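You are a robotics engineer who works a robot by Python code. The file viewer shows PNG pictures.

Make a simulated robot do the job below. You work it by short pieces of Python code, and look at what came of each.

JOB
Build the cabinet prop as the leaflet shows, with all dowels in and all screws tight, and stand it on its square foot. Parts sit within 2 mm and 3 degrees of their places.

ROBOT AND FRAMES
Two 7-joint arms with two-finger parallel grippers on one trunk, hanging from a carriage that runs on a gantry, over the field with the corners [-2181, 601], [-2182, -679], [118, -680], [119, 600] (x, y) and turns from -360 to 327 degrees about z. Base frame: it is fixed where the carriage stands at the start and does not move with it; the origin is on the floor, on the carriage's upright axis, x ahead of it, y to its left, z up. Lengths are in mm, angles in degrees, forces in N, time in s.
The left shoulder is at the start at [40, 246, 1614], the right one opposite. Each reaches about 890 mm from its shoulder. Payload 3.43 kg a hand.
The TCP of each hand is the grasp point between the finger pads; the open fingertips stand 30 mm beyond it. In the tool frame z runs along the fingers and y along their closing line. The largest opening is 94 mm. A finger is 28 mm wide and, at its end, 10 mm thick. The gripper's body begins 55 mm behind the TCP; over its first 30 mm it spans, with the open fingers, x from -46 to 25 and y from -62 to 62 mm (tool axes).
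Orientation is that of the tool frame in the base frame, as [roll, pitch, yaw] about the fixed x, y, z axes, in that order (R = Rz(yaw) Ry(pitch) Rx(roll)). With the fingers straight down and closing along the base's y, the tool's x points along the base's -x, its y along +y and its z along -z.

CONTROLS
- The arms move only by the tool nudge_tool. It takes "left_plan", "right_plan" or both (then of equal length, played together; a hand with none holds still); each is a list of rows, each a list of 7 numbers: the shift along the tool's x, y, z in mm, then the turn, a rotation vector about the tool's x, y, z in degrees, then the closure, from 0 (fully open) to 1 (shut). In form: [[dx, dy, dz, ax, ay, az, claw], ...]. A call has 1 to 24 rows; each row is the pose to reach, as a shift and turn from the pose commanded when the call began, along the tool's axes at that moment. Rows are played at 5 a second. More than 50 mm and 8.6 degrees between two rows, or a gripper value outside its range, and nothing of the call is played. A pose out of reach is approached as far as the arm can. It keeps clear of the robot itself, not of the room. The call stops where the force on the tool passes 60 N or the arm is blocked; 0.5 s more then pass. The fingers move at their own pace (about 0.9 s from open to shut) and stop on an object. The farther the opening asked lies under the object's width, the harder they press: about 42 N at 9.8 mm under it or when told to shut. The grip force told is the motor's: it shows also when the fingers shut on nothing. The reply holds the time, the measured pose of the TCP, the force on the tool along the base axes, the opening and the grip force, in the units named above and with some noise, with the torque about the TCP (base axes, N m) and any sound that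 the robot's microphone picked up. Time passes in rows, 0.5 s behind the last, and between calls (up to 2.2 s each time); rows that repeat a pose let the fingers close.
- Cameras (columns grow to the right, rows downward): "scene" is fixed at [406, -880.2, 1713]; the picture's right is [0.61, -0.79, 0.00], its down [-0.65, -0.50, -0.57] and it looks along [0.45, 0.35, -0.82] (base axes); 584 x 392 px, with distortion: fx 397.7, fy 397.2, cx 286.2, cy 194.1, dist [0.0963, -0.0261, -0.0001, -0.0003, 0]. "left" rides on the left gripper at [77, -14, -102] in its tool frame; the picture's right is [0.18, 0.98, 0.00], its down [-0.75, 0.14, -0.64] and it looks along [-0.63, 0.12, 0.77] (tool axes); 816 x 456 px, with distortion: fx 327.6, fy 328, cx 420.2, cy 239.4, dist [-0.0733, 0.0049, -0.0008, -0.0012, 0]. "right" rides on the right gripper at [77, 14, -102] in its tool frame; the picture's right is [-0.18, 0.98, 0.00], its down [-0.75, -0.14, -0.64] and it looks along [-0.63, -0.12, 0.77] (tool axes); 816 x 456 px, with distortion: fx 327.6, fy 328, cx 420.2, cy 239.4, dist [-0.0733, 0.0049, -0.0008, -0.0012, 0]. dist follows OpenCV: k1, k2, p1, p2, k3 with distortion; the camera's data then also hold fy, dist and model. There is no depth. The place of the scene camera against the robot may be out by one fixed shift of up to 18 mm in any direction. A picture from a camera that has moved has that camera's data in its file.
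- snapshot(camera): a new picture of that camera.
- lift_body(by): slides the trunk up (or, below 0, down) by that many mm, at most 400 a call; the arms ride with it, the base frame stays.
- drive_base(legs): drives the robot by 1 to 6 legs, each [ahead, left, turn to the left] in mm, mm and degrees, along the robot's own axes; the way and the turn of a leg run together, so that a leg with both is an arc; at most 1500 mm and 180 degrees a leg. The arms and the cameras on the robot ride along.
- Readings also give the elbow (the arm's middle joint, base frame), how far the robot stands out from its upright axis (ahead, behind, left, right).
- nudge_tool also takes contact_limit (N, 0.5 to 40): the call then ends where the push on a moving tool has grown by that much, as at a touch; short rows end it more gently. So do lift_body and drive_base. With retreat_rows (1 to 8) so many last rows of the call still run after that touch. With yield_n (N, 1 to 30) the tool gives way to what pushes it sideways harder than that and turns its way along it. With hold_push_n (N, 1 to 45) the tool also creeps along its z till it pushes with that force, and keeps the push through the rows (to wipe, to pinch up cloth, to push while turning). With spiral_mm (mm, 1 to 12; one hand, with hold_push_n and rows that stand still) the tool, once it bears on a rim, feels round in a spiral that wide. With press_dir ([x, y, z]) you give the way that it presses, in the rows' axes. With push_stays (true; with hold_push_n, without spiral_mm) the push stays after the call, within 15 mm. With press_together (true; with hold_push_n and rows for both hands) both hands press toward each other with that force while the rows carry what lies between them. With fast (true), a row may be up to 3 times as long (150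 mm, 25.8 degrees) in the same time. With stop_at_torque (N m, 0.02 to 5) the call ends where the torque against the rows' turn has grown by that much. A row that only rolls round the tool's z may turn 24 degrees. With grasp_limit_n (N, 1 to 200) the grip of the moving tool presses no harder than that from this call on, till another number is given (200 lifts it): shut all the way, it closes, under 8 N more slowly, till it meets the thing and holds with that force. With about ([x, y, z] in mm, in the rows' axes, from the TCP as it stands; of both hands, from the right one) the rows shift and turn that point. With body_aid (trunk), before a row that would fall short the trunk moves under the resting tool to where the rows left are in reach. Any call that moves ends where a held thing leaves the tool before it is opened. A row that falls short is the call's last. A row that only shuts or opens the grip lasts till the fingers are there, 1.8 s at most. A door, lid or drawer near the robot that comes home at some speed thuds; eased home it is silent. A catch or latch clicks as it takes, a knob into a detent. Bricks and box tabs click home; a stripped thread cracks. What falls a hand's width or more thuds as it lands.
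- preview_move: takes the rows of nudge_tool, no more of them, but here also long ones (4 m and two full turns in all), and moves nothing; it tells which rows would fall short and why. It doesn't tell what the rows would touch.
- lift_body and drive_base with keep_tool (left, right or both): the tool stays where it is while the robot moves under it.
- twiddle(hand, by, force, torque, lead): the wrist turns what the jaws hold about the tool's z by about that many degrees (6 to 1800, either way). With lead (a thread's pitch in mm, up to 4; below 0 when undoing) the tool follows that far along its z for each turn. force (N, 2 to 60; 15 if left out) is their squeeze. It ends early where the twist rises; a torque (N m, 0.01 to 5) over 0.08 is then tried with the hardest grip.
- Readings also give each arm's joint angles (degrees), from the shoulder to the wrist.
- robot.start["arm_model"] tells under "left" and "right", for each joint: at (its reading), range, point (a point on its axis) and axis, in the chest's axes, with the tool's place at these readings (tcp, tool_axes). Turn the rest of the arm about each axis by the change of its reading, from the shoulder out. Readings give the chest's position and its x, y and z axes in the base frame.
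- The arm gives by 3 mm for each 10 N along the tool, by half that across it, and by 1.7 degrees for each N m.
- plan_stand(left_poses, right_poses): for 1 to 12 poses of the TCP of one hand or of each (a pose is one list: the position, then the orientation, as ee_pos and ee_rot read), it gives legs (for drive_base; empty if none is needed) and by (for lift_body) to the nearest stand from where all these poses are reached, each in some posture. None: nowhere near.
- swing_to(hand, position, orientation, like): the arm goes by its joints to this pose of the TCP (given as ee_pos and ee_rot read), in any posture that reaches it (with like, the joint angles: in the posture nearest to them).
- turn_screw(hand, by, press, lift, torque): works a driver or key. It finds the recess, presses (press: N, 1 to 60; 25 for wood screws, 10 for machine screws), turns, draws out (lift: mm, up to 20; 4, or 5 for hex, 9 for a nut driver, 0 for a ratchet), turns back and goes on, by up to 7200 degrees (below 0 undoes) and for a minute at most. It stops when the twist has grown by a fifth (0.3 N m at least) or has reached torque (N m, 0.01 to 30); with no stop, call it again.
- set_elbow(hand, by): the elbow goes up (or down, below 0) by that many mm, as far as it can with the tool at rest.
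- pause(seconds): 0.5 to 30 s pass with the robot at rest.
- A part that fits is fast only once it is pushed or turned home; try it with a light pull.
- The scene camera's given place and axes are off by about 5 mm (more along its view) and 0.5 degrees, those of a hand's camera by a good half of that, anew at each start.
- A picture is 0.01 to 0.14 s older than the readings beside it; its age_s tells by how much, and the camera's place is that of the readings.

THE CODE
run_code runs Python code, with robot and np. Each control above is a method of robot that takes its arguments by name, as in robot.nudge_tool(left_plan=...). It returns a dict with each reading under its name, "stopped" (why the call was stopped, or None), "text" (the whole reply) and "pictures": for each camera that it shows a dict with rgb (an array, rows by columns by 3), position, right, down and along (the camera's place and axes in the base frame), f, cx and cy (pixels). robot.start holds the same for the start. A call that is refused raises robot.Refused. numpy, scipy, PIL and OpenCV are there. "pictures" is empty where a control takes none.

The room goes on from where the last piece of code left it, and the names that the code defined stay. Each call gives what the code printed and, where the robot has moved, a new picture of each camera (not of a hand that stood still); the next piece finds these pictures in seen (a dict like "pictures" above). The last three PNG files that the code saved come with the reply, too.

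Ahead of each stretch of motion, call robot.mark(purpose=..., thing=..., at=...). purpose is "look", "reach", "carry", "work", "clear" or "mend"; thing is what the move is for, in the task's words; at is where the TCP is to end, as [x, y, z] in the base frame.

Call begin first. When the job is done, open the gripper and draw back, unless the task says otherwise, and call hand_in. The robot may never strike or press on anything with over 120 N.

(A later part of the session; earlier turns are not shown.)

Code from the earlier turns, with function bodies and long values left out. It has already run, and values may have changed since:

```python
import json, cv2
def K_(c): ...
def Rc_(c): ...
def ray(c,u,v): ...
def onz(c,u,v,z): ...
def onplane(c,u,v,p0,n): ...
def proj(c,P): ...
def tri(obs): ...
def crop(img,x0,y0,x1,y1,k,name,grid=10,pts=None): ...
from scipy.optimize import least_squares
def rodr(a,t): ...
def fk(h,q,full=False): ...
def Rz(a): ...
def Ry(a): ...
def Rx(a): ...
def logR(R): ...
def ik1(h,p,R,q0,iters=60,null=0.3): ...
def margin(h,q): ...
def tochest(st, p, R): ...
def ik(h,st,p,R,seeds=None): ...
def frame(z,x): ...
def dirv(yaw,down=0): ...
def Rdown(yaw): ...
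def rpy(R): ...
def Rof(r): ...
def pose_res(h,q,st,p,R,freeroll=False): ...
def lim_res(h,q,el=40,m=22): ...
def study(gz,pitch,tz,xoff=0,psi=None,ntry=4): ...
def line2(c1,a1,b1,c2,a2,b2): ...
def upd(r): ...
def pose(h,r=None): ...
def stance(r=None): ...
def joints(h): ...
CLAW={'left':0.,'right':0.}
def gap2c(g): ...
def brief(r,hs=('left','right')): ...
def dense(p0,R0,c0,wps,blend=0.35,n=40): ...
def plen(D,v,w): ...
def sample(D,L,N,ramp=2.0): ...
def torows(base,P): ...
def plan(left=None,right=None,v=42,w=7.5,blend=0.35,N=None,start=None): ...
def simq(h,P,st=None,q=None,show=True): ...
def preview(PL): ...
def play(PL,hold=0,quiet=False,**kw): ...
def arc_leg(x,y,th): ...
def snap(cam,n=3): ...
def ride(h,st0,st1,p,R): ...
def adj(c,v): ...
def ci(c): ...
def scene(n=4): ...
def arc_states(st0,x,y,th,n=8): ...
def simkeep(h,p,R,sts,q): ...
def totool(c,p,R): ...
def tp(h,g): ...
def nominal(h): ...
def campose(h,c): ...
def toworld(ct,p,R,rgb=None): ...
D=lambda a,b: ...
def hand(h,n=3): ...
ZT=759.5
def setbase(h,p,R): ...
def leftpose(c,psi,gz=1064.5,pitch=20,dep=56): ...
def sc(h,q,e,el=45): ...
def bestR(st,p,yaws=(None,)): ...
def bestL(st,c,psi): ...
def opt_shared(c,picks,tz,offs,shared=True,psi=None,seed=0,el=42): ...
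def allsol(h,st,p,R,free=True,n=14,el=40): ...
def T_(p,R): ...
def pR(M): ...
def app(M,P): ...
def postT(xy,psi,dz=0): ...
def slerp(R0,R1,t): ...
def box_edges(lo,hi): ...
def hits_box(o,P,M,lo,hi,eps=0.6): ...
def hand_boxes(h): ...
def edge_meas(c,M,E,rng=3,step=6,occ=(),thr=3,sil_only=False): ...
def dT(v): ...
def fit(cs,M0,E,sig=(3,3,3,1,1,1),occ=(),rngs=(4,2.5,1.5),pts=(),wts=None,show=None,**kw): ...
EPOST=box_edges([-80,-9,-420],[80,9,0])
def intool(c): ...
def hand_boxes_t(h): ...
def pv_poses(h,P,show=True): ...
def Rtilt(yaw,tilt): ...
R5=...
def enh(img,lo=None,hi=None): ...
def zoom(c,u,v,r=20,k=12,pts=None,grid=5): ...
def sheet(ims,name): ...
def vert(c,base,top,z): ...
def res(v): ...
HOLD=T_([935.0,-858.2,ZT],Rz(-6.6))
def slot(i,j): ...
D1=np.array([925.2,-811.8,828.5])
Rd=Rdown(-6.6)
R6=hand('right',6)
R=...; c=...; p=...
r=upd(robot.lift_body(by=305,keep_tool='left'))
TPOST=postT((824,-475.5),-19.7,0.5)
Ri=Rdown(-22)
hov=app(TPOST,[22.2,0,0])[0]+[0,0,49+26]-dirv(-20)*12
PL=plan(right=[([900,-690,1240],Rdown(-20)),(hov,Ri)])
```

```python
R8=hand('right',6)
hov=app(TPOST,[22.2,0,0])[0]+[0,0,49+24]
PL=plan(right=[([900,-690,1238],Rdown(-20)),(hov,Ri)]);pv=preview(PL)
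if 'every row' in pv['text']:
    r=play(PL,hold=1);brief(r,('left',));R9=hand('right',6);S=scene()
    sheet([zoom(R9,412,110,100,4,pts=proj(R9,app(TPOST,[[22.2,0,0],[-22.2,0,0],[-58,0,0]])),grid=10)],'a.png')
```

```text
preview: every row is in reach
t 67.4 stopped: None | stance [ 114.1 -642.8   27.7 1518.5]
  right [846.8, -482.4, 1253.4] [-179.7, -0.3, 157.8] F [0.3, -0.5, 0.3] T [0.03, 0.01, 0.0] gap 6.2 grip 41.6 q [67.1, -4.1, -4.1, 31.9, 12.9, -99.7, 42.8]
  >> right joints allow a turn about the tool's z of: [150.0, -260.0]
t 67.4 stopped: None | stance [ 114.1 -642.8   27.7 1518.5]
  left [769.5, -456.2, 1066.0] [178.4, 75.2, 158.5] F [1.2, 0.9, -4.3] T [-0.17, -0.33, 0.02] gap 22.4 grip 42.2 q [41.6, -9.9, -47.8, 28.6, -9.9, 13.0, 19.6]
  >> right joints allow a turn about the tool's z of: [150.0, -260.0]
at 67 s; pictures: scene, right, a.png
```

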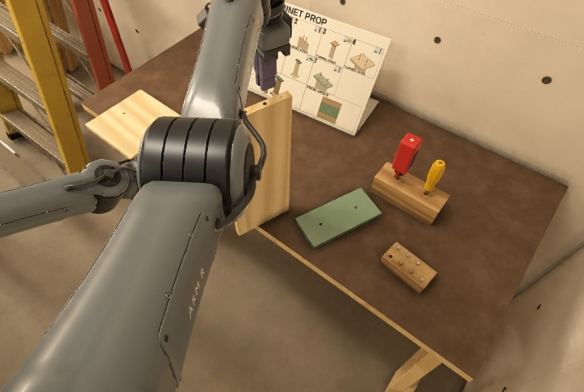

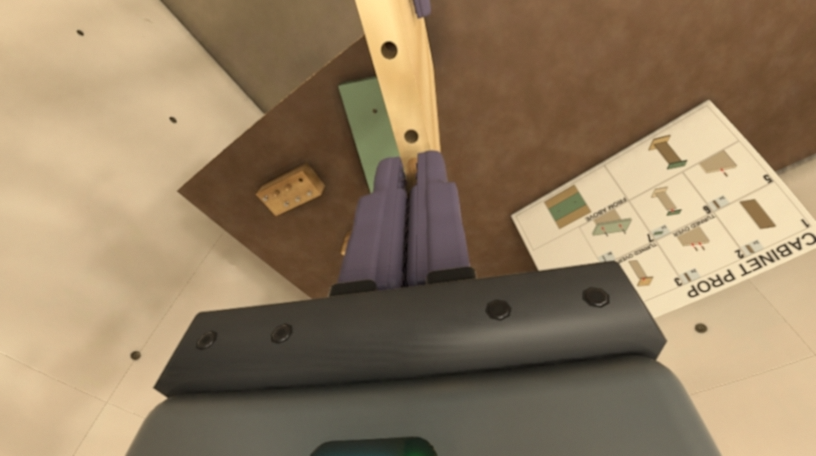

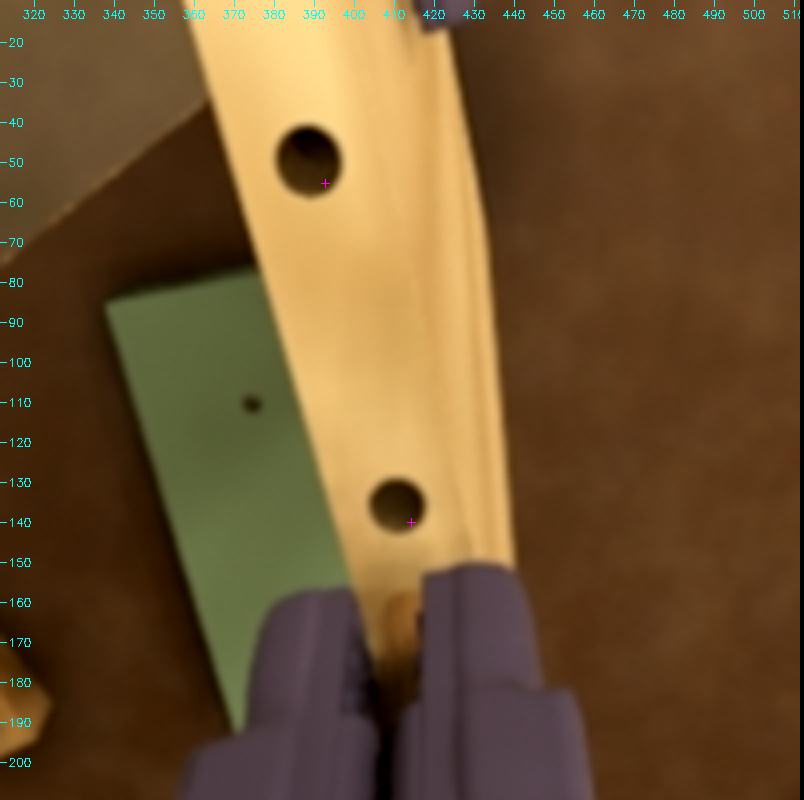

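```python
from scipy import ndimage as ndi
def blob(c,u,v,r=14,dark=True,k=4):
    g=np.asarray(c['rgb'],float).mean(2);x0,y0=max(int(u-r),0),max(int(v-r),0);a=g[y0:int(v+r)+1,x0:int(u+r)+1]
    a=cv2.resize(a,None,fx=k,fy=k,interpolation=cv2.INTER_CUBIC);a=a if dark else -a
    cy,cx=int((v-y0+.5)*k),int((u-x0+.5)*k);inner=np.median(a[cy-k:cy+k+1,cx-k:cx+k+1]);outer=np.median(a)
    lab,n=ndi.label(a<(inner+outer)/2);m=ndi.binary_fill_holes(lab==lab[cy,cx]);yy,xx=np.nonzero(m)
    return np.array([(xx.mean()+.5)/k-.5+x0,(yy.mean()+.5)/k-.5+y0]),2*np.sqrt(m.sum()/np.pi)/k
hf,df=blob(R9,411,135.7,12);hn,dn=blob(R9,388.7,49.5,14);print(hf,df,hn,dn)
for z in(1179,1181,1183):
    a=onz(R9,*hf,z);b=onz(R9,*hn,z);print(z,a,b,np.linalg.norm(a-b),(a-R9['tp'])@R9['tR'])
c=intool(R9);print(proj(c,[[4,0,48],[3,0,49],[0,-4,48],[0,4,48],[0,0,49]]))
M=fit([R9],TPOST@dT([-3,-1,0,0,0,0]),EPOST,occ=hand_boxes('left')+hand_boxes('right'),sig=(4,4,1,1,1,1),pts=[(R9,[22.2,0,0],hf),(R9,[-22.2,0,0],hn)]);print(M[:3,3],rpy(M[:3,:3]))
sheet([zoom(R9,411,160,18,14,pts=proj(c,[[4,0,48],[3,0,49],[0,-4,48],[0,4,48]])),zoom(S,265,85,25,10)],'a.png')
```

```text
[410.93 135.85] 13.452106537471558 [388.73  49.73] 16.824299875148917
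1179 [ 842.14 -483.45 1179.  ] [ 800.21 -468.35 1179.  ] 44.56777271301501 [ 3.64 -2.01 74.05]
1181 [ 841.49 -482.94 1181.  ] [ 800.03 -468.02 1181.  ] 44.06111523324149 [ 4.45 -1.81 72.06]
1183 [ 840.83 -482.44 1183.  ] [ 799.85 -467.69 1183.  ] 43.55445775346788 [ 5.26 -1.6  70.06]
[[413.7  155.46]
 [414.12 156.38]
 [407.45 164.03]
 [423.11 161.37]
 [415.28 161.78]]
fit d [ 0.11 -0.25  0.51  0.44  0.39 -0.1 ] sd [0.18 0.11 0.63 0.04 0.4  0.11] [(48, 0.06)]
[ 820.86 -475.71 1180.51] [  0.44   0.39 -19.8 ]
at 67 s; pictures: a.png
```

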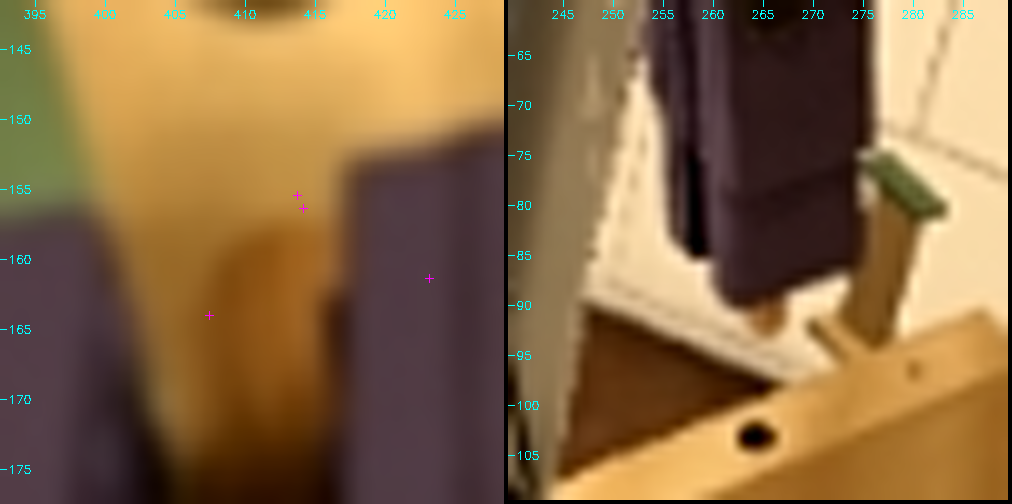

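```python
TPOST=M.copy()
def goto_tip(h,c,tip_tool,target,R=None,via=None,v=8,**kw):
    setbase(h,c['tp'],c['tR']);R=c['tR'] if R is None else R;p=np.array(target,float)-R@np.array(tip_tool,float)
    wp=[(p+via,R)] if via is not None else []
    return play(plan(**{h:wp+[(p,R)]},v=v),**kw)
TIP=np.array([-0.8,0,49])
H=app(TPOST,[22.2,0,0])[0]
robot.mark(purpose='carry',thing='dowel',at=list(H+[0,0,32]))
r=goto_tip('right',R9,TIP,H+[0,0,3.5],R=Rdown(-22),via=np.array([0,0,8.]),hold=1)
R10=hand('right',6);c=intool(R10)
hn,dn=blob(R10,*proj(R10,app(TPOST,[-22.2,0,0]))[0],15);b=onz(R10,*hn,TPOST[2,3]);Hn=b+TPOST[:3,0]*44.4;print(hn,b,app(TPOST,[-22.2,0,0]),'far hole in tool',(Hn-R10['tp'])@R10['tR'])
sheet([zoom(R10,411,160,22,14,pts=proj(R10,[Hn]))],'a.png')
```

```text
t 68.9 stopped: None | stance [ 114.  -642.8   27.7 1518.5]
  right [840.4, -484.4, 1232.7] [179.9, 0.1, 157.9] F [-0.2, 0.1, 0.2] T [-0.03, 0.0, -0.01] gap 6.2 grip 41.6 q [63.5, -4.2, -4.5, 35.5, 13.7, -99.1, 42.4]
  >> right joints allow a turn about the tool's z of: [150.0, -260.0]
[393.55  70.59] [ 800.12 -468.37 1180.51] [[ 799.97 -468.19 1180.66]] far hole in tool [-1.2   0.62 51.93]
at 69 s; pictures: scene, right, a.png
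```

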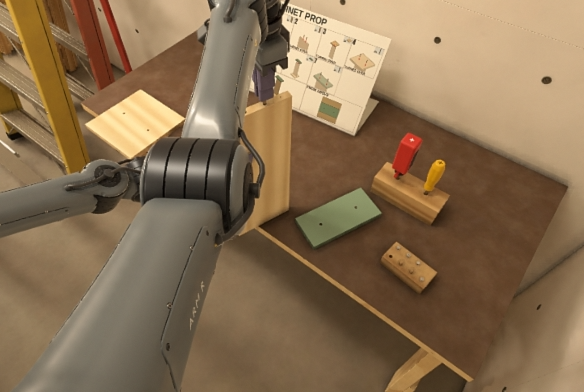

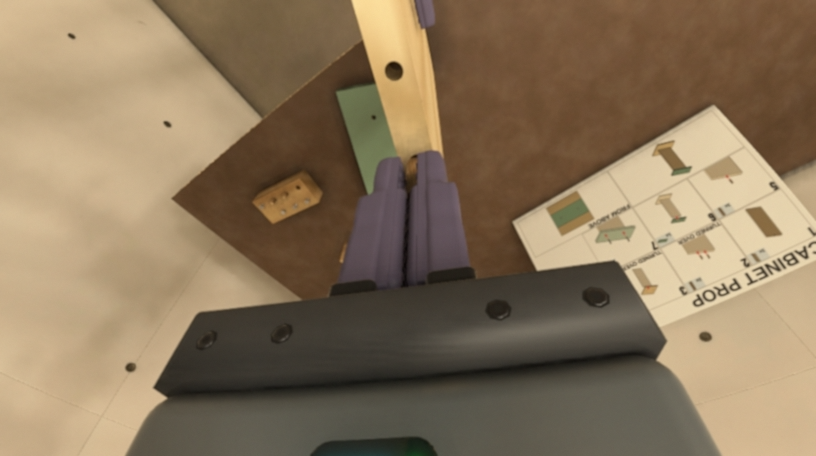

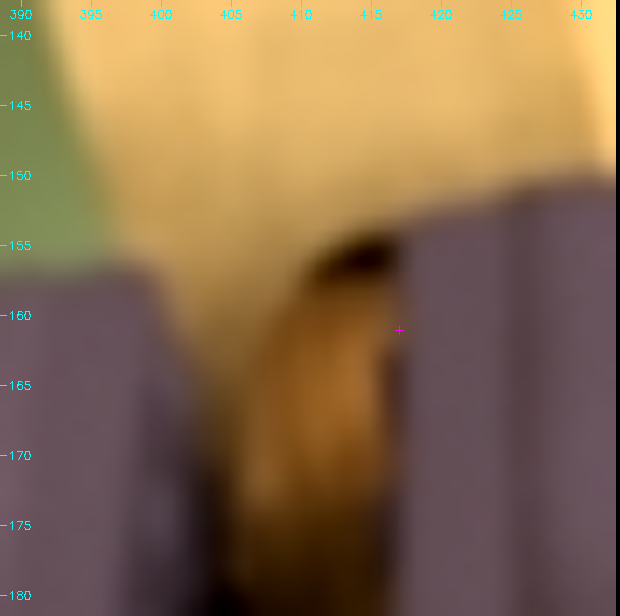

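```python
robot.mark(purpose='work',thing='dowel',at=list(H+[0,0,31]))
r=upd(robot.nudge_tool(right_plan=[[-0.3,0.5,0,0,0,0,1.0]]*4,hold_push_n=22,spiral_mm=3));brief(r)
```

```text
t 74.5 stopped: stopped in row 4 (right hand): it sank and bears again, or is held from two sides; the commanded pose is now the measured one | stance [ 114.2 -642.8   27.7 1518.2]
  left [770.6, -455.0, 1067.3] [179.3, 75.3, 159.5] F [1.2, 0.1, -5.7] T [0.0, 0.25, 0.03] gap 22.4 grip 41.9 q [41.4, -9.8, -47.6, 28.9, -10.0, 12.9, 19.7]
  right [842.7, -481.8, 1217.1] [179.7, -0.5, 158.1] F [-1.4, -1.1, 2.7] T [-0.03, -0.01, -0.05] gap 6.2 grip 42.2 q [64.4, -4.5, -3.2, 31.5, 13.1, -96.2, 42.3]
  >> right joints allow a turn about the tool's z of: [150.0, -260.0]
  >> the right tool went since the first touch: [0.1, 0.4, -6.8]
  >> stopped in row 4 (right hand): it sank and bears again, or is held from two sides; the commanded pose is now the measured one
at 75 s; pictures: scene, right
```

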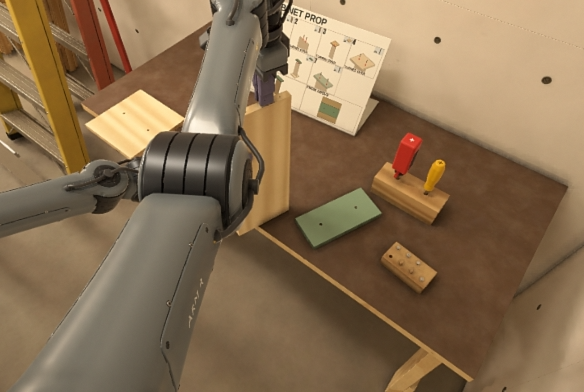

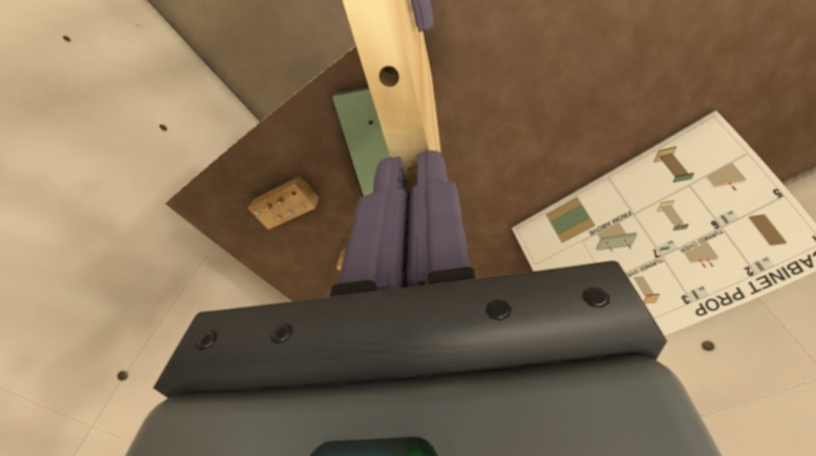

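```python
r=upd(robot.nudge_tool(right_plan=[[0,0,0,0,0,0,1.0]]*8,hold_push_n=40));brief(r)
R11=hand('right',6);S=scene()
def postfit(c,M0,pts_model,occ=None,sig=(4,4,1.5,1,1,1),r=15,**kw):
    pts=[]
    for X in pts_model:
        uv=proj(c,app(M0,X))[0];g=ndi.gaussian_filter(np.asarray(c['rgb'],float).mean(2),2.5);x0,y0=int(uv[0]-9),int(uv[1]-9);w=g[y0:y0+19,x0:x0+19];j,i=np.unravel_index(w.argmin(),w.shape)
        b,d=blob(c,x0+i,y0+j,r);b,d=blob(c,*b,r);pts.append((c,X,b))
    if pts:
        o=least_squares(lambda v:np.r_[np.concatenate([proj(c,app(M0@dT(np.r_[v,0,0,0,0]),X))[0]-b for c,X,b in pts])],[0,0]);M0=M0@dT(np.r_[o.x,0,0,0,0])
    M=fit([c],M0,EPOST,occ=occ if occ is not None else hand_boxes('left')+hand_boxes('right'),sig=sig,pts=pts,**kw);print(M[:3,3],rpy(M[:3,:3]));return M
M=postfit(R11,TPOST,[[-22.2,0,0]]);print('far hole in tool',(app(M,[22.2,0,0])[0]-R11['tp'])@R11['tR'])
sheet([zoom(R11,411,170,22,10),zoom(S,266,95,20,11)],'a.png')
```

```text
t 76.4 stopped: None | stance [ 115.5 -642.1   27.7 1518.7]
  left [772.3, -453.1, 1066.9] [-178.6, 75.1, 161.8] F [2.7, 3.0, -6.1] T [-0.21, 0.55, 0.1] gap 22.4 grip 42.1 q [41.6, -10.0, -47.4, 28.3, -10.2, 12.9, 20.2]
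  right [847.7, -479.0, 1212.2] [179.7, -0.4, 158.1] F [-7.9, -2.3, 40.7] T [-0.34, 0.48, -0.01] gap 6.2 grip 42.4 q [66.3, -4.7, -2.4, 26.6, 12.2, -93.3, 43.1]
  >> right joints allow a turn about the tool's z of: [140.0, -250.0]
fit d [-0.15  0.45  0.58 -0.34  0.35  0.79] sd [0.31 0.39 1.39 0.12 0.53 0.44] [(15, 0.22)]
[ 819.54 -484.02 1181.02] [  0.11   0.73 -19.  ]
far hole in tool [  1.76 -14.71  31.65]
at 76 s; pictures: scene, right, a.png
```

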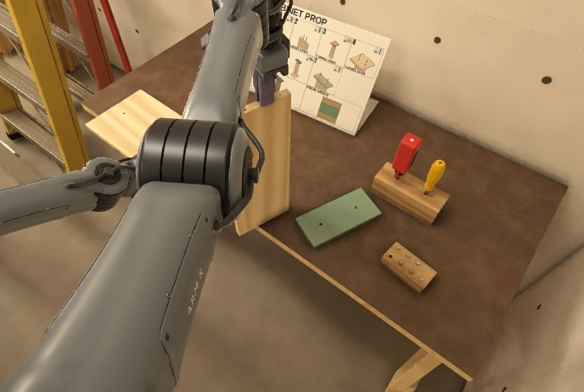

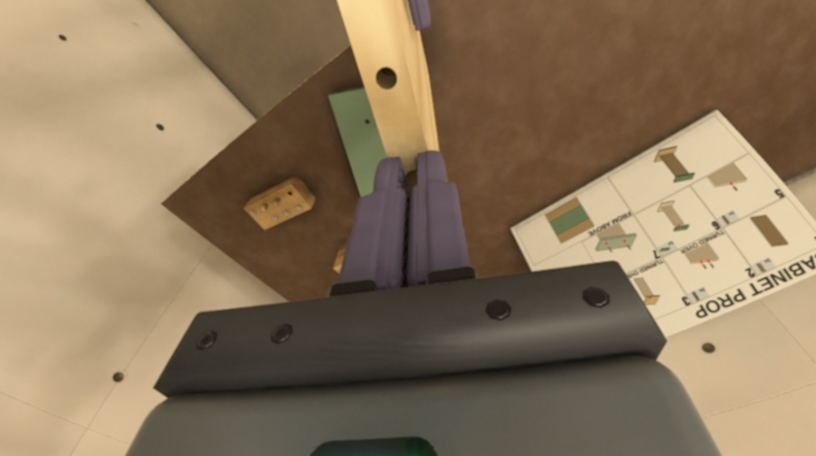

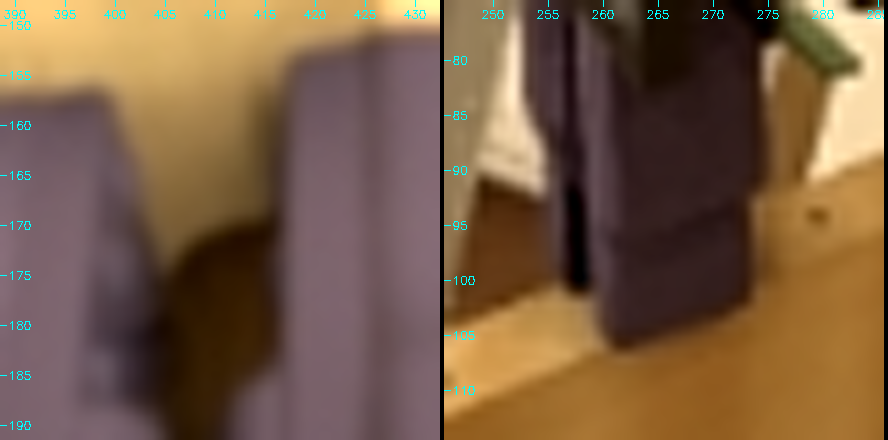

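```python
robot.mark(purpose='clear',thing='dowel',at=[843,-483,1250])
c20=gap2c(20)
rows=[[0,0,-4,0,0,0,1],[0,0,-8,0,0,0,1],[0,0,-9.5,0,0,0,c20],[0,0,-10,0,0,0,c20],[0,0,-11,0,0,0,c20],[0,0,-14,0,0,0,c20],[0,0,-22,0,0,0,c20],[0,0,-32,0,0,0,c20],[0,0,-41,0,0,0,c20],[0,0,-45,0,0,0,c20]]
r=upd(robot.nudge_tool(right_plan=rows));CLAW['right']=c20;brief(r)
R12=hand('right',6);S=scene()
sheet([zoom(R12,405,105,70,5,grid=10),zoom(S,266,95,20,14)],'a.png')
```

```text
t 78.7 stopped: None | stance [ 114.4 -643.8   27.7 1518.6]
  left [769.2, -455.1, 1066.1] [178.7, 75.6, 158.9] F [-0.2, 0.7, -6.2] T [0.05, 0.07, 0.0] gap 22.4 grip 42.3 q [41.4, -9.9, -47.7, 28.6, -9.8, 13.4, 19.6]
  right [841.7, -481.5, 1233.1] [179.7, -0.3, 158.1] F [-0.7, -0.4, -0.4] T [0.0, -0.04, 0.0] gap 20.2 grip 0.0 q [64.6, -4.3, -4.0, 33.7, 13.9, -98.6, 41.9]
  >> right joints allow a turn about the tool's z of: [150.0, -260.0]
at 79 s; pictures: scene, right, left, a.png
```

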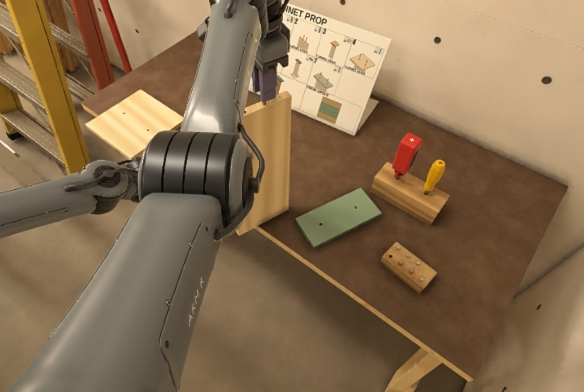

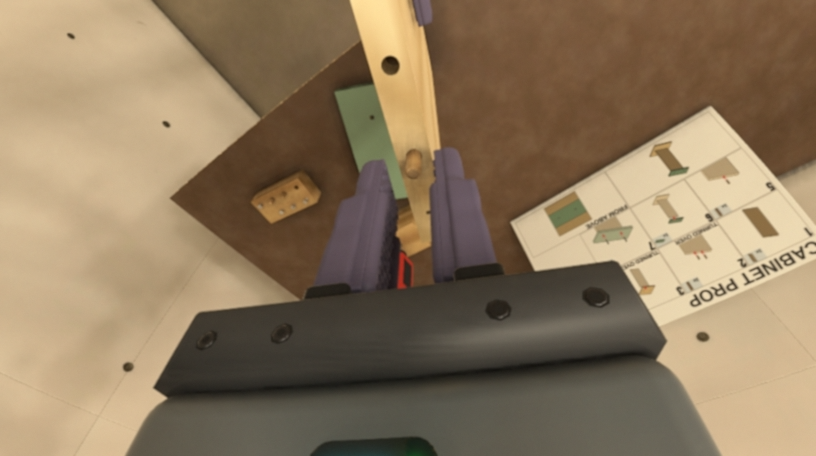

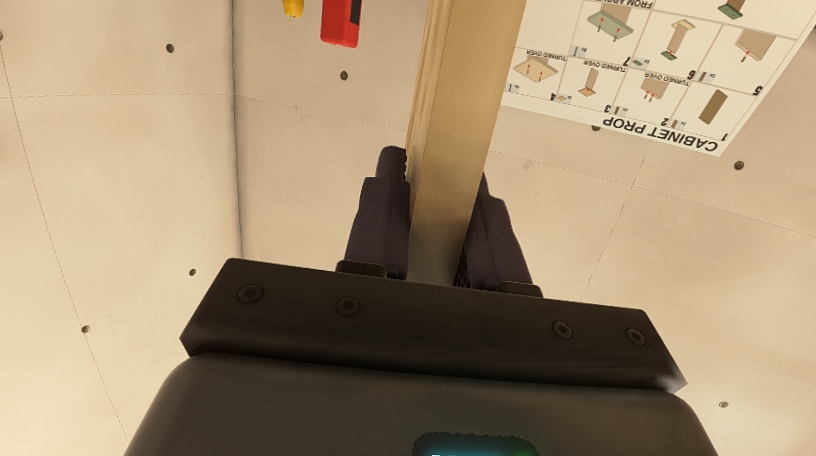

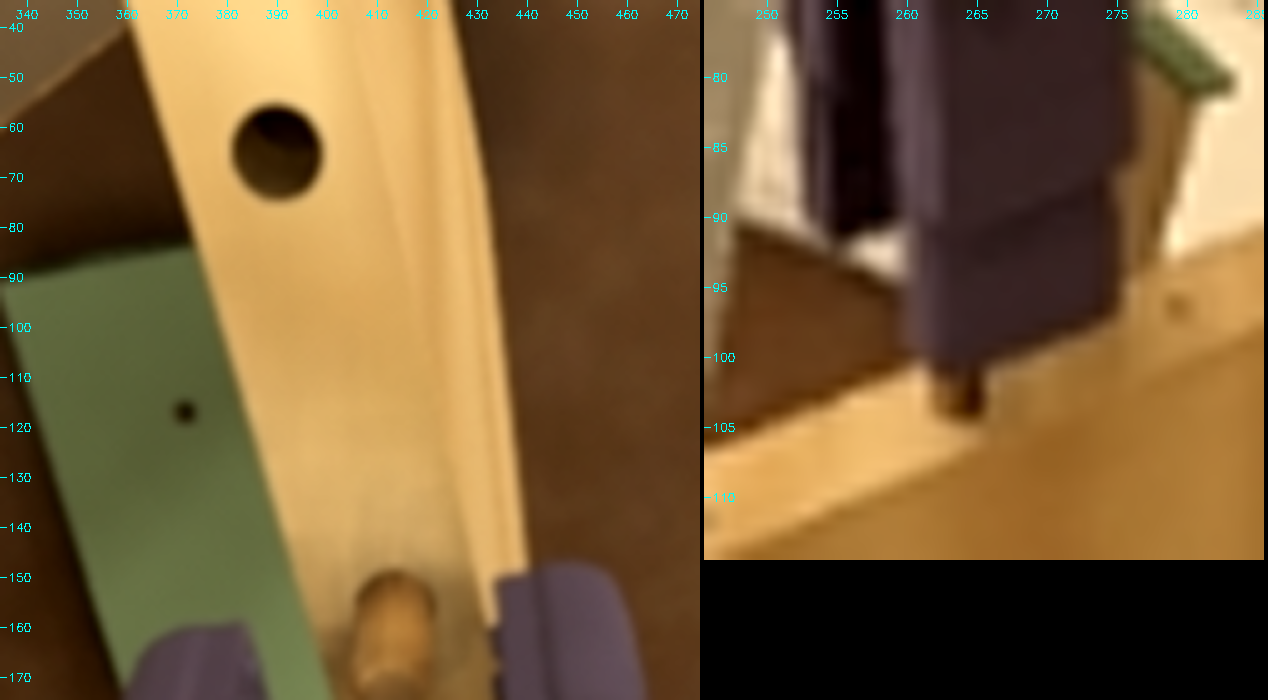

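```python
M=postfit(R12,TPOST@dT([-1,-1,0,0,0,0]),[[-22.2,0,0]]);Ms=M
pp=proj(R12,app(M,[[22.2,0,0],[22.2,0,10],[22.2,0,12],[22.2,0,14],[22.2+3,0,12],[22.2+4,0,11],[22.2-4,0,0],[58,0,0],[80,0,0]]));print(pp)
sheet([zoom(R12,413,163,20,16,pts=pp),zoom(R12,415,225,40,8,pts=pp,grid=10)],'a.png')
```

```text
fit d [ 0.13 -0.2  -0.81  0.02  0.13  0.05] sd [0.19 0.1  0.57 0.04 0.33 0.08] [(67, 0.13)]
[ 820.44 -474.25 1179.71] [  0.46   0.51 -19.75]
[[413.4  155.92]
 [413.05 165.13]
 [412.98 167.08]
 [412.9  169.07]
 [414.4  172.43]
 [414.89 173.19]
 [411.57 148.85]
 [427.69 211.27]
 [434.91 239.35]]
at 79 s; pictures: a.png
```

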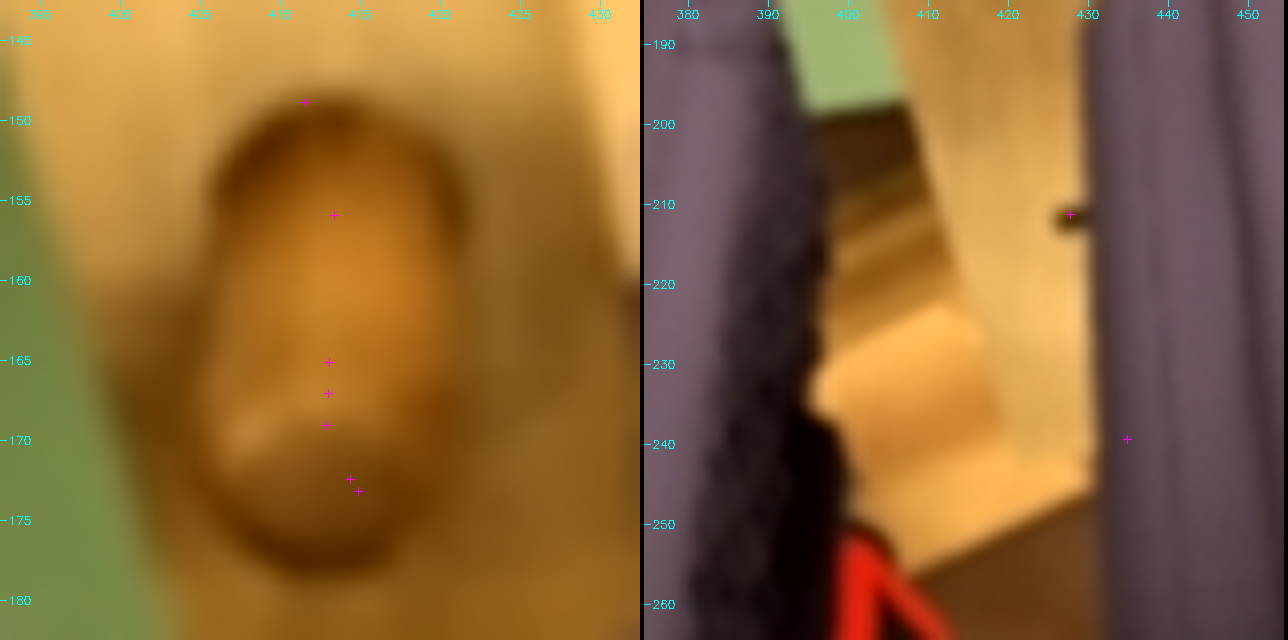

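```python
def press_rows(h,depth,lat=(0,0),n=8,hold=2,claw=None):
    p,R=pose(h);cl=CLAW[h] if claw is None else claw;out=[]
    for t in np.linspace(0,1,n+1)[1:]:
        s_=t*t*(3-2*t)*.5+t*.5;d=R.T@np.array([lat[0]*s_,lat[1]*s_,-depth*s_]);out.append([*map(float,d),0,0,0,cl])
    return out+[out[-1]]*hold
top=app(M,[22.2,0,18])[0]
robot.mark(purpose='work',thing='dowel',at=list(top+[0,0,24]))
setbase('right',R12['tp'],R12['tR']);Ri=Rdown(-22)
p=top+[0,0,2]-Ri@np.array([0,-6.5,29.5])
r=play(plan(right=[(p,Ri,gap2c(6))],v=4),hold=1)
rad=dirv(27)[:2]
r=upd(robot.nudge_tool(right_plan=press_rows('right',30,-rad*8,n=9,hold=3)));brief(r)
```

```text
t 79.9 stopped: None | stance [ 114.6 -643.7   27.7 1518.7]
  right [845.3, -476.3, 1229.4] [180.0, -0.3, 158.1] F [-0.5, -0.4, 2.5] T [-0.04, 0.01, 0.0] gap 7.1 grip 0.3 q [66.6, -4.9, -3.4, 29.1, 13.2, -96.1, 42.7]
  >> right joints allow a turn about the tool's z of: [140.0, -250.0]
t 82.4 stopped: None | stance [ 117.6 -642.4   27.7 1519.1]
  left [769.5, -453.8, 1066.8] [179.6, 75.6, 159.8] F [-7.8, 0.2, -3.7] T [-0.08, 0.11, 0.09] gap 22.4 grip 41.9 q [40.9, -9.5, -47.6, 29.5, -9.9, 13.0, 19.7]
  right [843.4, -476.6, 1223.3] [179.2, 0.6, 158.0] F [2.3, 1.9, 38.8] T [-0.13, 0.03, -0.03] gap 6.5 grip 0.0 q [63.7, -4.8, -4.1, 33.2, 14.1, -96.2, 42.1]
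  >> right joints allow a turn about the tool's z of: [150.0, -260.0]
at 82 s; pictures: scene, right
```

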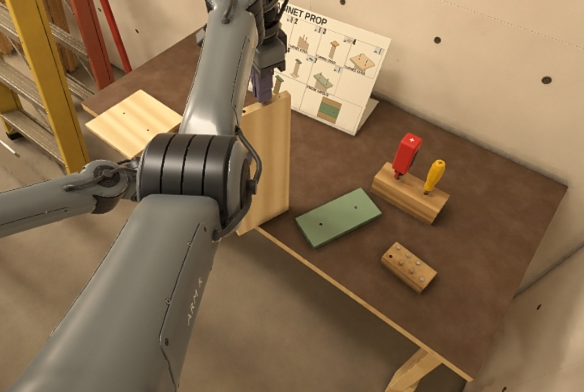

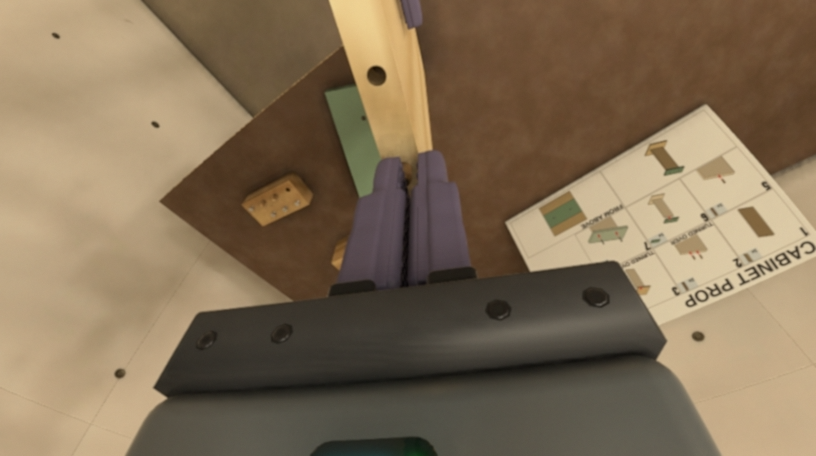

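```python
r=upd(robot.nudge_tool(right_plan=press_rows('right',8,-rad*0.5,n=4,hold=3)));brief(r)
```

```text
t 84.0 stopped: stopped in row 6 (right hand): the force on the tool passed its limit at 80 N (the readings are from after the stop); the commanded pose is now the measured one | stance [ 115.8 -643.5   27.7 1518.4]
  left [768.5, -453.3, 1066.0] [179.4, 75.9, 159.7] F [2.4, 1.0, -1.0] T [0.16, 0.08, 0.06] gap 22.4 grip 41.9 q [40.9, -9.4, -47.5, 29.6, -9.8, 13.3, 19.6]
  right [840.7, -474.6, 1222.6] [179.3, 0.3, 158.0] F [-1.2, -0.9, 5.4] T [-0.07, 0.02, 0.02] gap 6.8 grip 0.8 q [64.1, -5.0, -4.0, 32.5, 14.2, -96.1, 42.2]
  >> right joints allow a turn about the tool's z of: [150.0, -260.0]
  >> stops so far: 1, the hardest at 80 N
  >> stopped in row 6 (right hand): the force on the tool passed its limit at 80 N (the readings are from after the stop); the commanded pose is now the measured one
at 84 s; hardest force stop 80 N; pictures: scene
```

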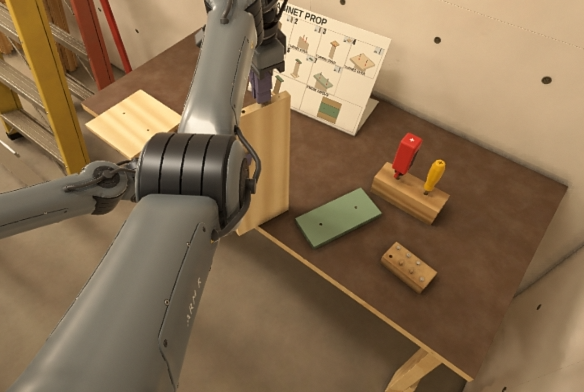

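```python
robot.mark(purpose='clear',thing='dowel',at=[843,-483,1250])
p,R=pose('right')
r=play(plan(right=[(p+[0,0,8],R,gap2c(12)),(p+[4,-12,24],R,gap2c(22))],v=8),hold=1)
R13=hand('right',6)
M=postfit(R13,Ms,[[-22.2,0,0]]);
pp=proj(R13,app(M,[[22.2,0,0],[22.2,0,10],[22.2,0,12],[22.2,0,14]]));print(pp)
sheet([zoom(R13,*pp[1],20,16,pts=pp)],'a.png')
```

```text
t 85.5 stopped: None | stance [ 114.6 -641.7   27.7 1518.9]
  right [844.2, -487.2, 1243.3] [179.1, 0.4, 158.1] F [0.4, -0.9, -0.3] T [-0.01, -0.02, 0.0] gap 22.0 grip 0.0 q [63.3, -3.7, -4.7, 37.6, 14.7, -100.4, 40.8]
  >> right joints allow a turn about the tool's z of: [160.0, -260.0]
  >> stops so far: 1, the hardest at 80 N
fit d [-0.11  0.01  1.11 -0.22 -0.75  0.1 ] sd [0.18 0.1  0.74 0.04 0.47 0.09] [(66, 0.08)]
[ 817.61 -472.14 1180.86] [  0.25  -0.24 -19.66]
[[419.76 133.66]
 [419.96 141.65]
 [420.   143.34]
 [420.05 145.07]]
at 86 s; pictures: scene, right, a.png
```

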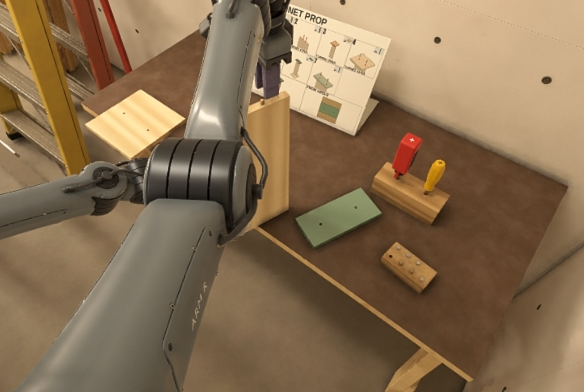

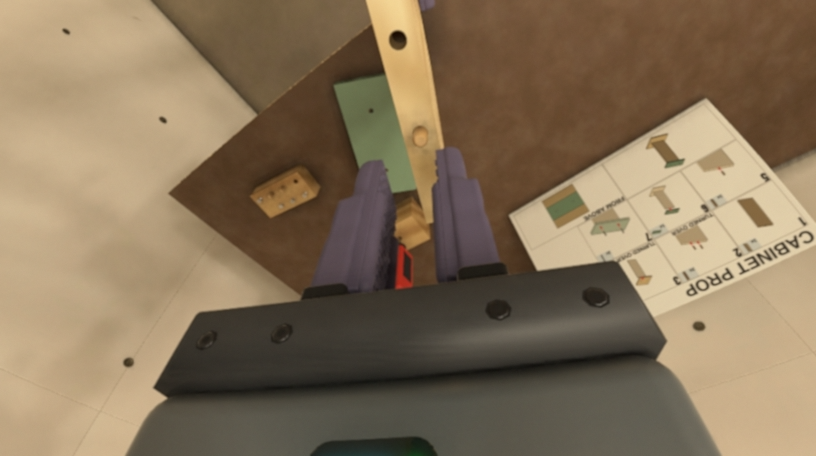

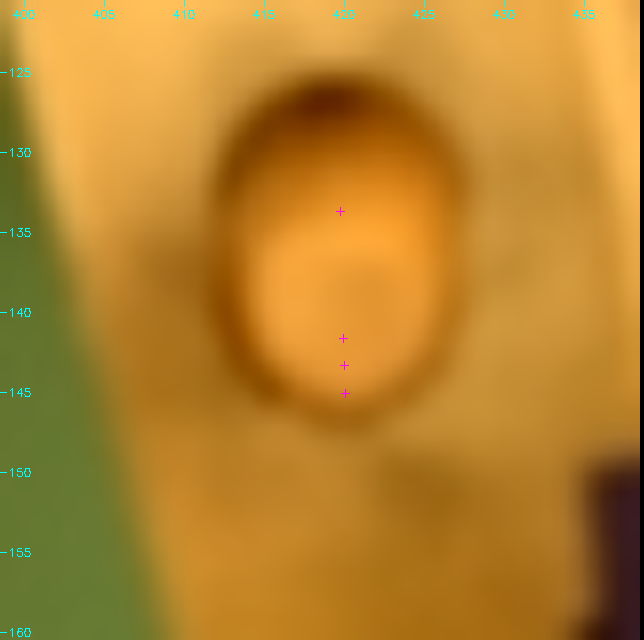

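```python
TPOST=M.copy()
D2=slot(0,1);D2[2]=828.3;print(D2)
robot.mark(purpose='reach',thing='dowel',at=list(D2))
PL=plan(right=[([885,-660,1235],Rdown(-18)),([D2[0],D2[1],1158],Rd,gap2c(20))]);pv=preview(PL)
if 'every row' in pv['text']:
    r=play(PL);r=upd(robot.lift_body(by=-305,keep_tool='left'));brief(r)
    R14=hand('right',6);pp=proj(R14,[slot(0,1),slot(0,1)+[0,0,12.5],slot(0,0)]);print(pp)
    sheet([zoom(R14,*pp[1],25,12,pts=pp)],'a.png')
```

```text
[ 921.85 -841.38  828.3 ]
preview: every row is in reach
t 88.2 stopped: None | stance [ 114.6 -641.7   27.7 1518.9]
  right [923.2, -843.1, 1159.2] [-179.9, 0.0, 173.4] F [0.0, -0.7, 0.2] T [0.01, 0.02, -0.02] gap 20.1 grip 0.0 q [50.8, 22.6, 17.4, 40.9, -1.3, -95.3, 7.7]
  >> right joints allow a turn about the tool's z of: [210.0, -220.0]
  >> stops so far: 1, the hardest at 80 N
t 93.3 stopped: None | stance [ 114.4 -643.3   27.7 1213.9]
  left [765.5, -453.4, 1065.7] [179.8, 75.3, 160.0] F [-1.8, 1.0, 0.2] T [0.26, 0.52, 0.02] gap 22.4 grip 42.1 q [46.2, 0.9, -37.3, 80.7, -29.1, -31.2, 38.9]
  right [921.2, -843.3, 854.1] [-179.8, 0.0, 173.4] F [-0.1, 0.7, -0.4] T [0.03, 0.0, -0.01] gap 20.1 grip 0.1 q [50.8, 22.7, 17.5, 40.8, -2.5, -95.2, 8.9]
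  >> stops so far: 1, the hardest at 80 N
[[418.73 153.32]
 [418.58 164.45]
 [475.79 143.75]]
at 93 s; pictures: scene, right, a.png
```

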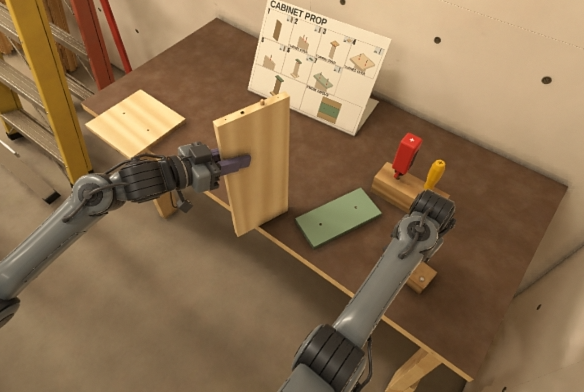

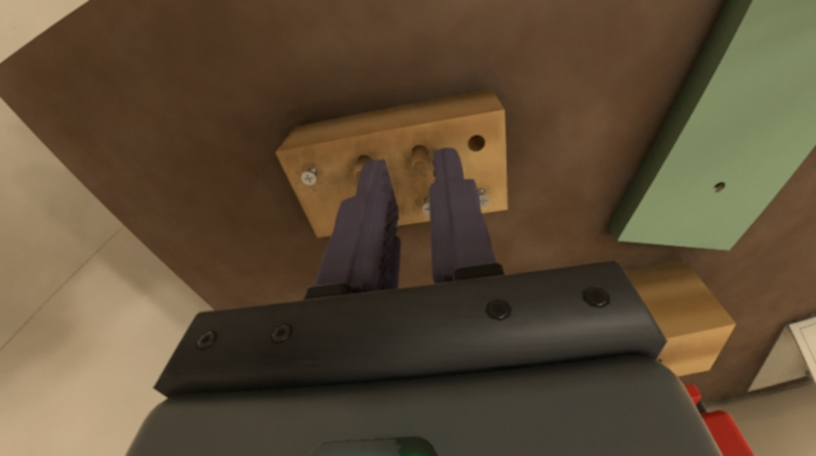

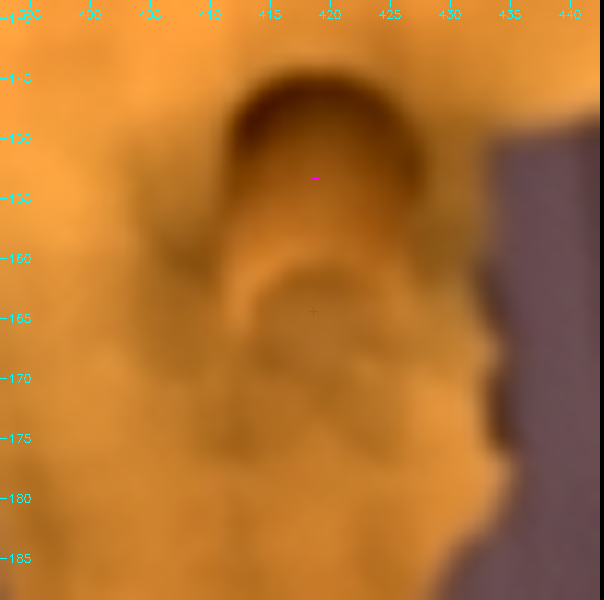

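```python
setbase('right',R14['tp'],R14['tR'])
PL=plan(right=[(D2+[0,0,14],Rd),(D2,Rd)],v=9);PL['right']+=[(D2,Rd,1.0)];r=play(PL,hold=1)
if 4<r['right_finger_gap']<9:
    TPOST=TPOST@dT([0,0,0,0,0,0]);TPOST[:2,3]=[816,-472]
    hov=app(TPOST,[-22.2,0,0])[0]+[0,0,49+22]
    robot.mark(purpose='carry',thing='dowel',at=list(hov-[0,0,34]))
    p,R=pose('right');r=play(plan(right=[(p+[0,0,32],R)],v=11),quiet=True)
    r=upd(robot.lift_body(by=305,keep_tool='left'));brief(r)
    Ri=Rdown(-28)
    PL=plan(right=[([880,-690,1236],Rdown(-24)),(hov,Ri)]);q=simq('right',PL['right']);pv=preview(PL)
```

```text
t 95.4 stopped: None | stance [ 114.6 -643.1   27.7 1213.9]
  right [921.6, -840.5, 828.3] [-179.9, -0.1, 173.4] F [0.5, -0.2, 0.8] T [0.0, -0.01, 0.02] gap 6.3 grip 42.6 q [51.4, 22.8, 17.1, 35.7, -2.3, -90.7, 8.8]
  >> right joints allow a turn about the tool's z of: [200.0, -210.0]
  >> stops so far: 1, the hardest at 80 N
t 101.8 stopped: None | stance [ 114.2 -643.5   27.7 1519.3]
  left [766.1, -454.3, 1066.3] [179.3, 77.3, 159.5] F [-0.7, 1.6, 1.4] T [-0.04, -0.6, 0.05] gap 22.4 grip 42.3 q [40.7, -9.6, -47.6, 28.7, -9.1, 15.5, 19.5]
  right [921.1, -840.7, 1164.0] [-179.8, -0.1, 173.4] F [-0.6, 0.4, 0.5] T [-0.02, 0.0, -0.01] gap 6.3 grip 42.2 q [51.0, 22.6, 17.4, 41.4, -2.2, -96.0, 8.7]
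  >> stops so far: 1, the hardest at 80 N
right rows 12 err 0.0 min margins [113.  17. 130.  41.  68.   4. 121.] end q [  57.   -6.  -10.   51.   16. -108.   51.]
preview: every row is in reach
at 102 s; pictures: scene, right
```

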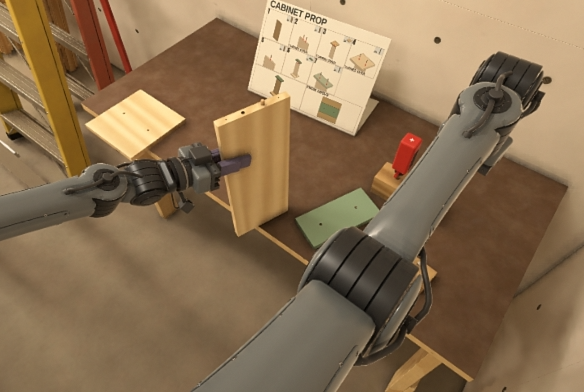

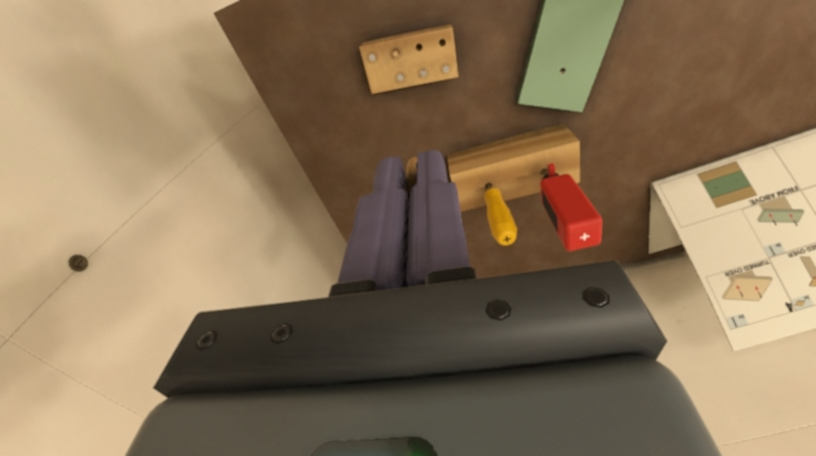

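```python
R15a=hand('right',6)
r=play(PL,hold=1);R15=hand('right',6)
M=postfit(R15,TPOST,[[-22.2,0,0]]);TPOST=M.copy()
H=app(M,[-22.2,0,0])[0];print('hole in tool',(H-R15['tp'])@R15['tR'])
c=intool(R15)
sheet([zoom(R15,410,100,90,4,pts=proj(R15,app(M,[[-22.2,0,0],[-58,0,0]])),grid=10),zoom(R15,411,160,18,14,pts=proj(c,[[4,0,48],[3,0,49],[0,-4,48]]))],'a.png')
```

```text
t 104.6 stopped: None | stance [ 113.9 -643.5   27.7 1519.1]
  right [796.3, -464.5, 1254.4] [179.7, -0.1, 152.2] F [-0.5, -0.2, 0.1] T [0.01, -0.01, 0.03] gap 6.3 grip 41.8 q [56.6, -5.3, -10.7, 51.8, 19.5, -109.1, 47.6]
  >> right joints allow a turn about the tool's z of: [170.0, -40.0]
  >> stops so far: 1, the hardest at 80 N
fit d [-0.26 -0.02  0.59 -0.11  0.17 -0.11] sd [0.1  0.18 0.53 0.08 0.1  0.17] [(48, 0.17)]
[ 818.2  -472.9  1181.46] [  0.14  -0.07 -19.77]
hole in tool [-1.22 -0.61 72.7 ]
at 105 s; pictures: scene, right, a.png
```

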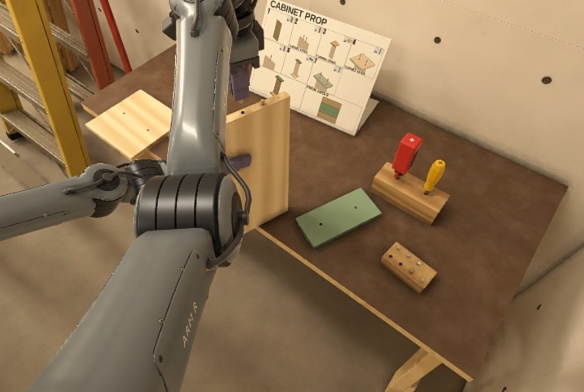

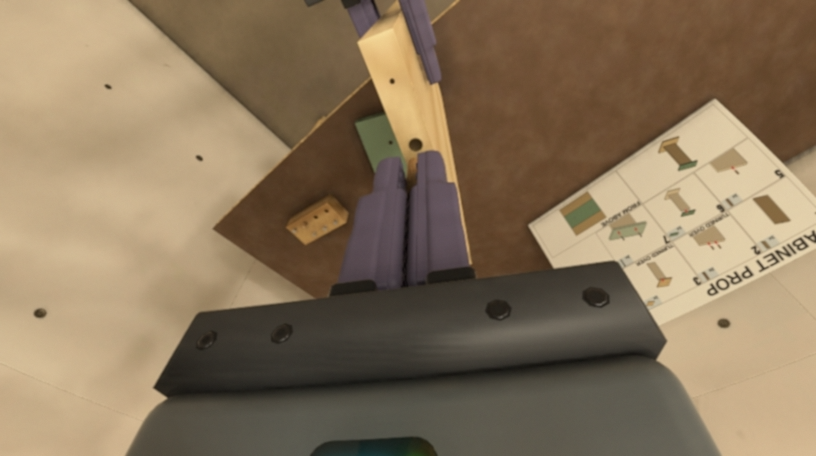

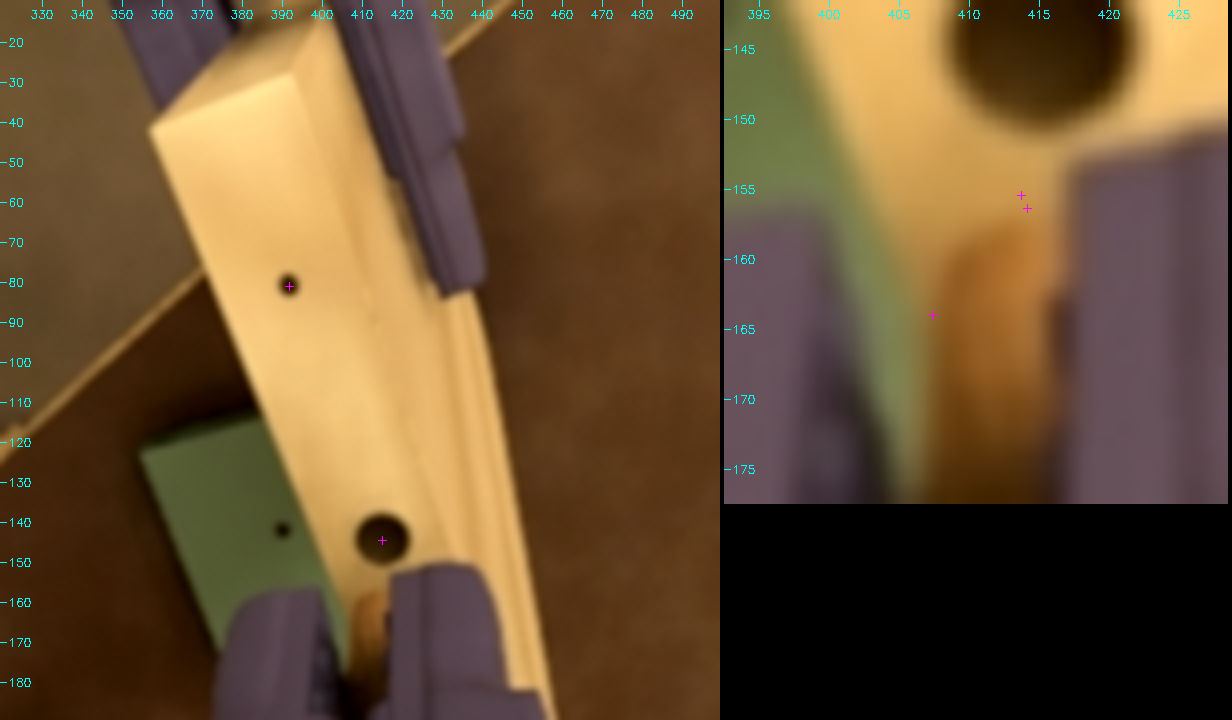

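```python
r=goto_tip('right',R15,TIP,H+[0,0,2.5],R=Ri,quiet=True)
robot.mark(purpose='work',thing='dowel',at=list(H+[0,0,35]))
r=upd(robot.nudge_tool(right_plan=[[0,0,0,0,0,0,1.0]]*4,hold_push_n=22,spiral_mm=3));brief(r)
```

```text
t 109.9 stopped: stopped in row 4 (right hand): it sank and bears again, or is held from two sides; the commanded pose is now the measured one | stance [ 114.1 -643.4   27.7 1518.8]
  left [766.9, -454.3, 1067.6] [179.9, 76.7, 160.2] F [3.0, 0.9, -2.6] T [0.11, 0.32, 0.05] gap 22.4 grip 42.3 q [40.7, -9.5, -47.6, 29.1, -9.4, 14.6, 19.7]
  right [798.2, -465.6, 1212.4] [-179.8, 0.3, 151.7] F [-2.8, -0.9, 2.7] T [0.06, 0.17, 0.05] gap 6.3 grip 41.9 q [55.1, -5.8, -9.9, 47.6, 19.5, -103.6, 47.7]
  >> right joints allow a turn about the tool's z of: [160.0, -50.0]
  >> the right tool went since the first touch: [1.2, 0.5, -11.8]
  >> stops so far: 1, the hardest at 80 N
  >> stopped in row 4 (right hand): it sank and bears again, or is held from two sides; the commanded pose is now the measured one
at 110 s; pictures: scene, right
```

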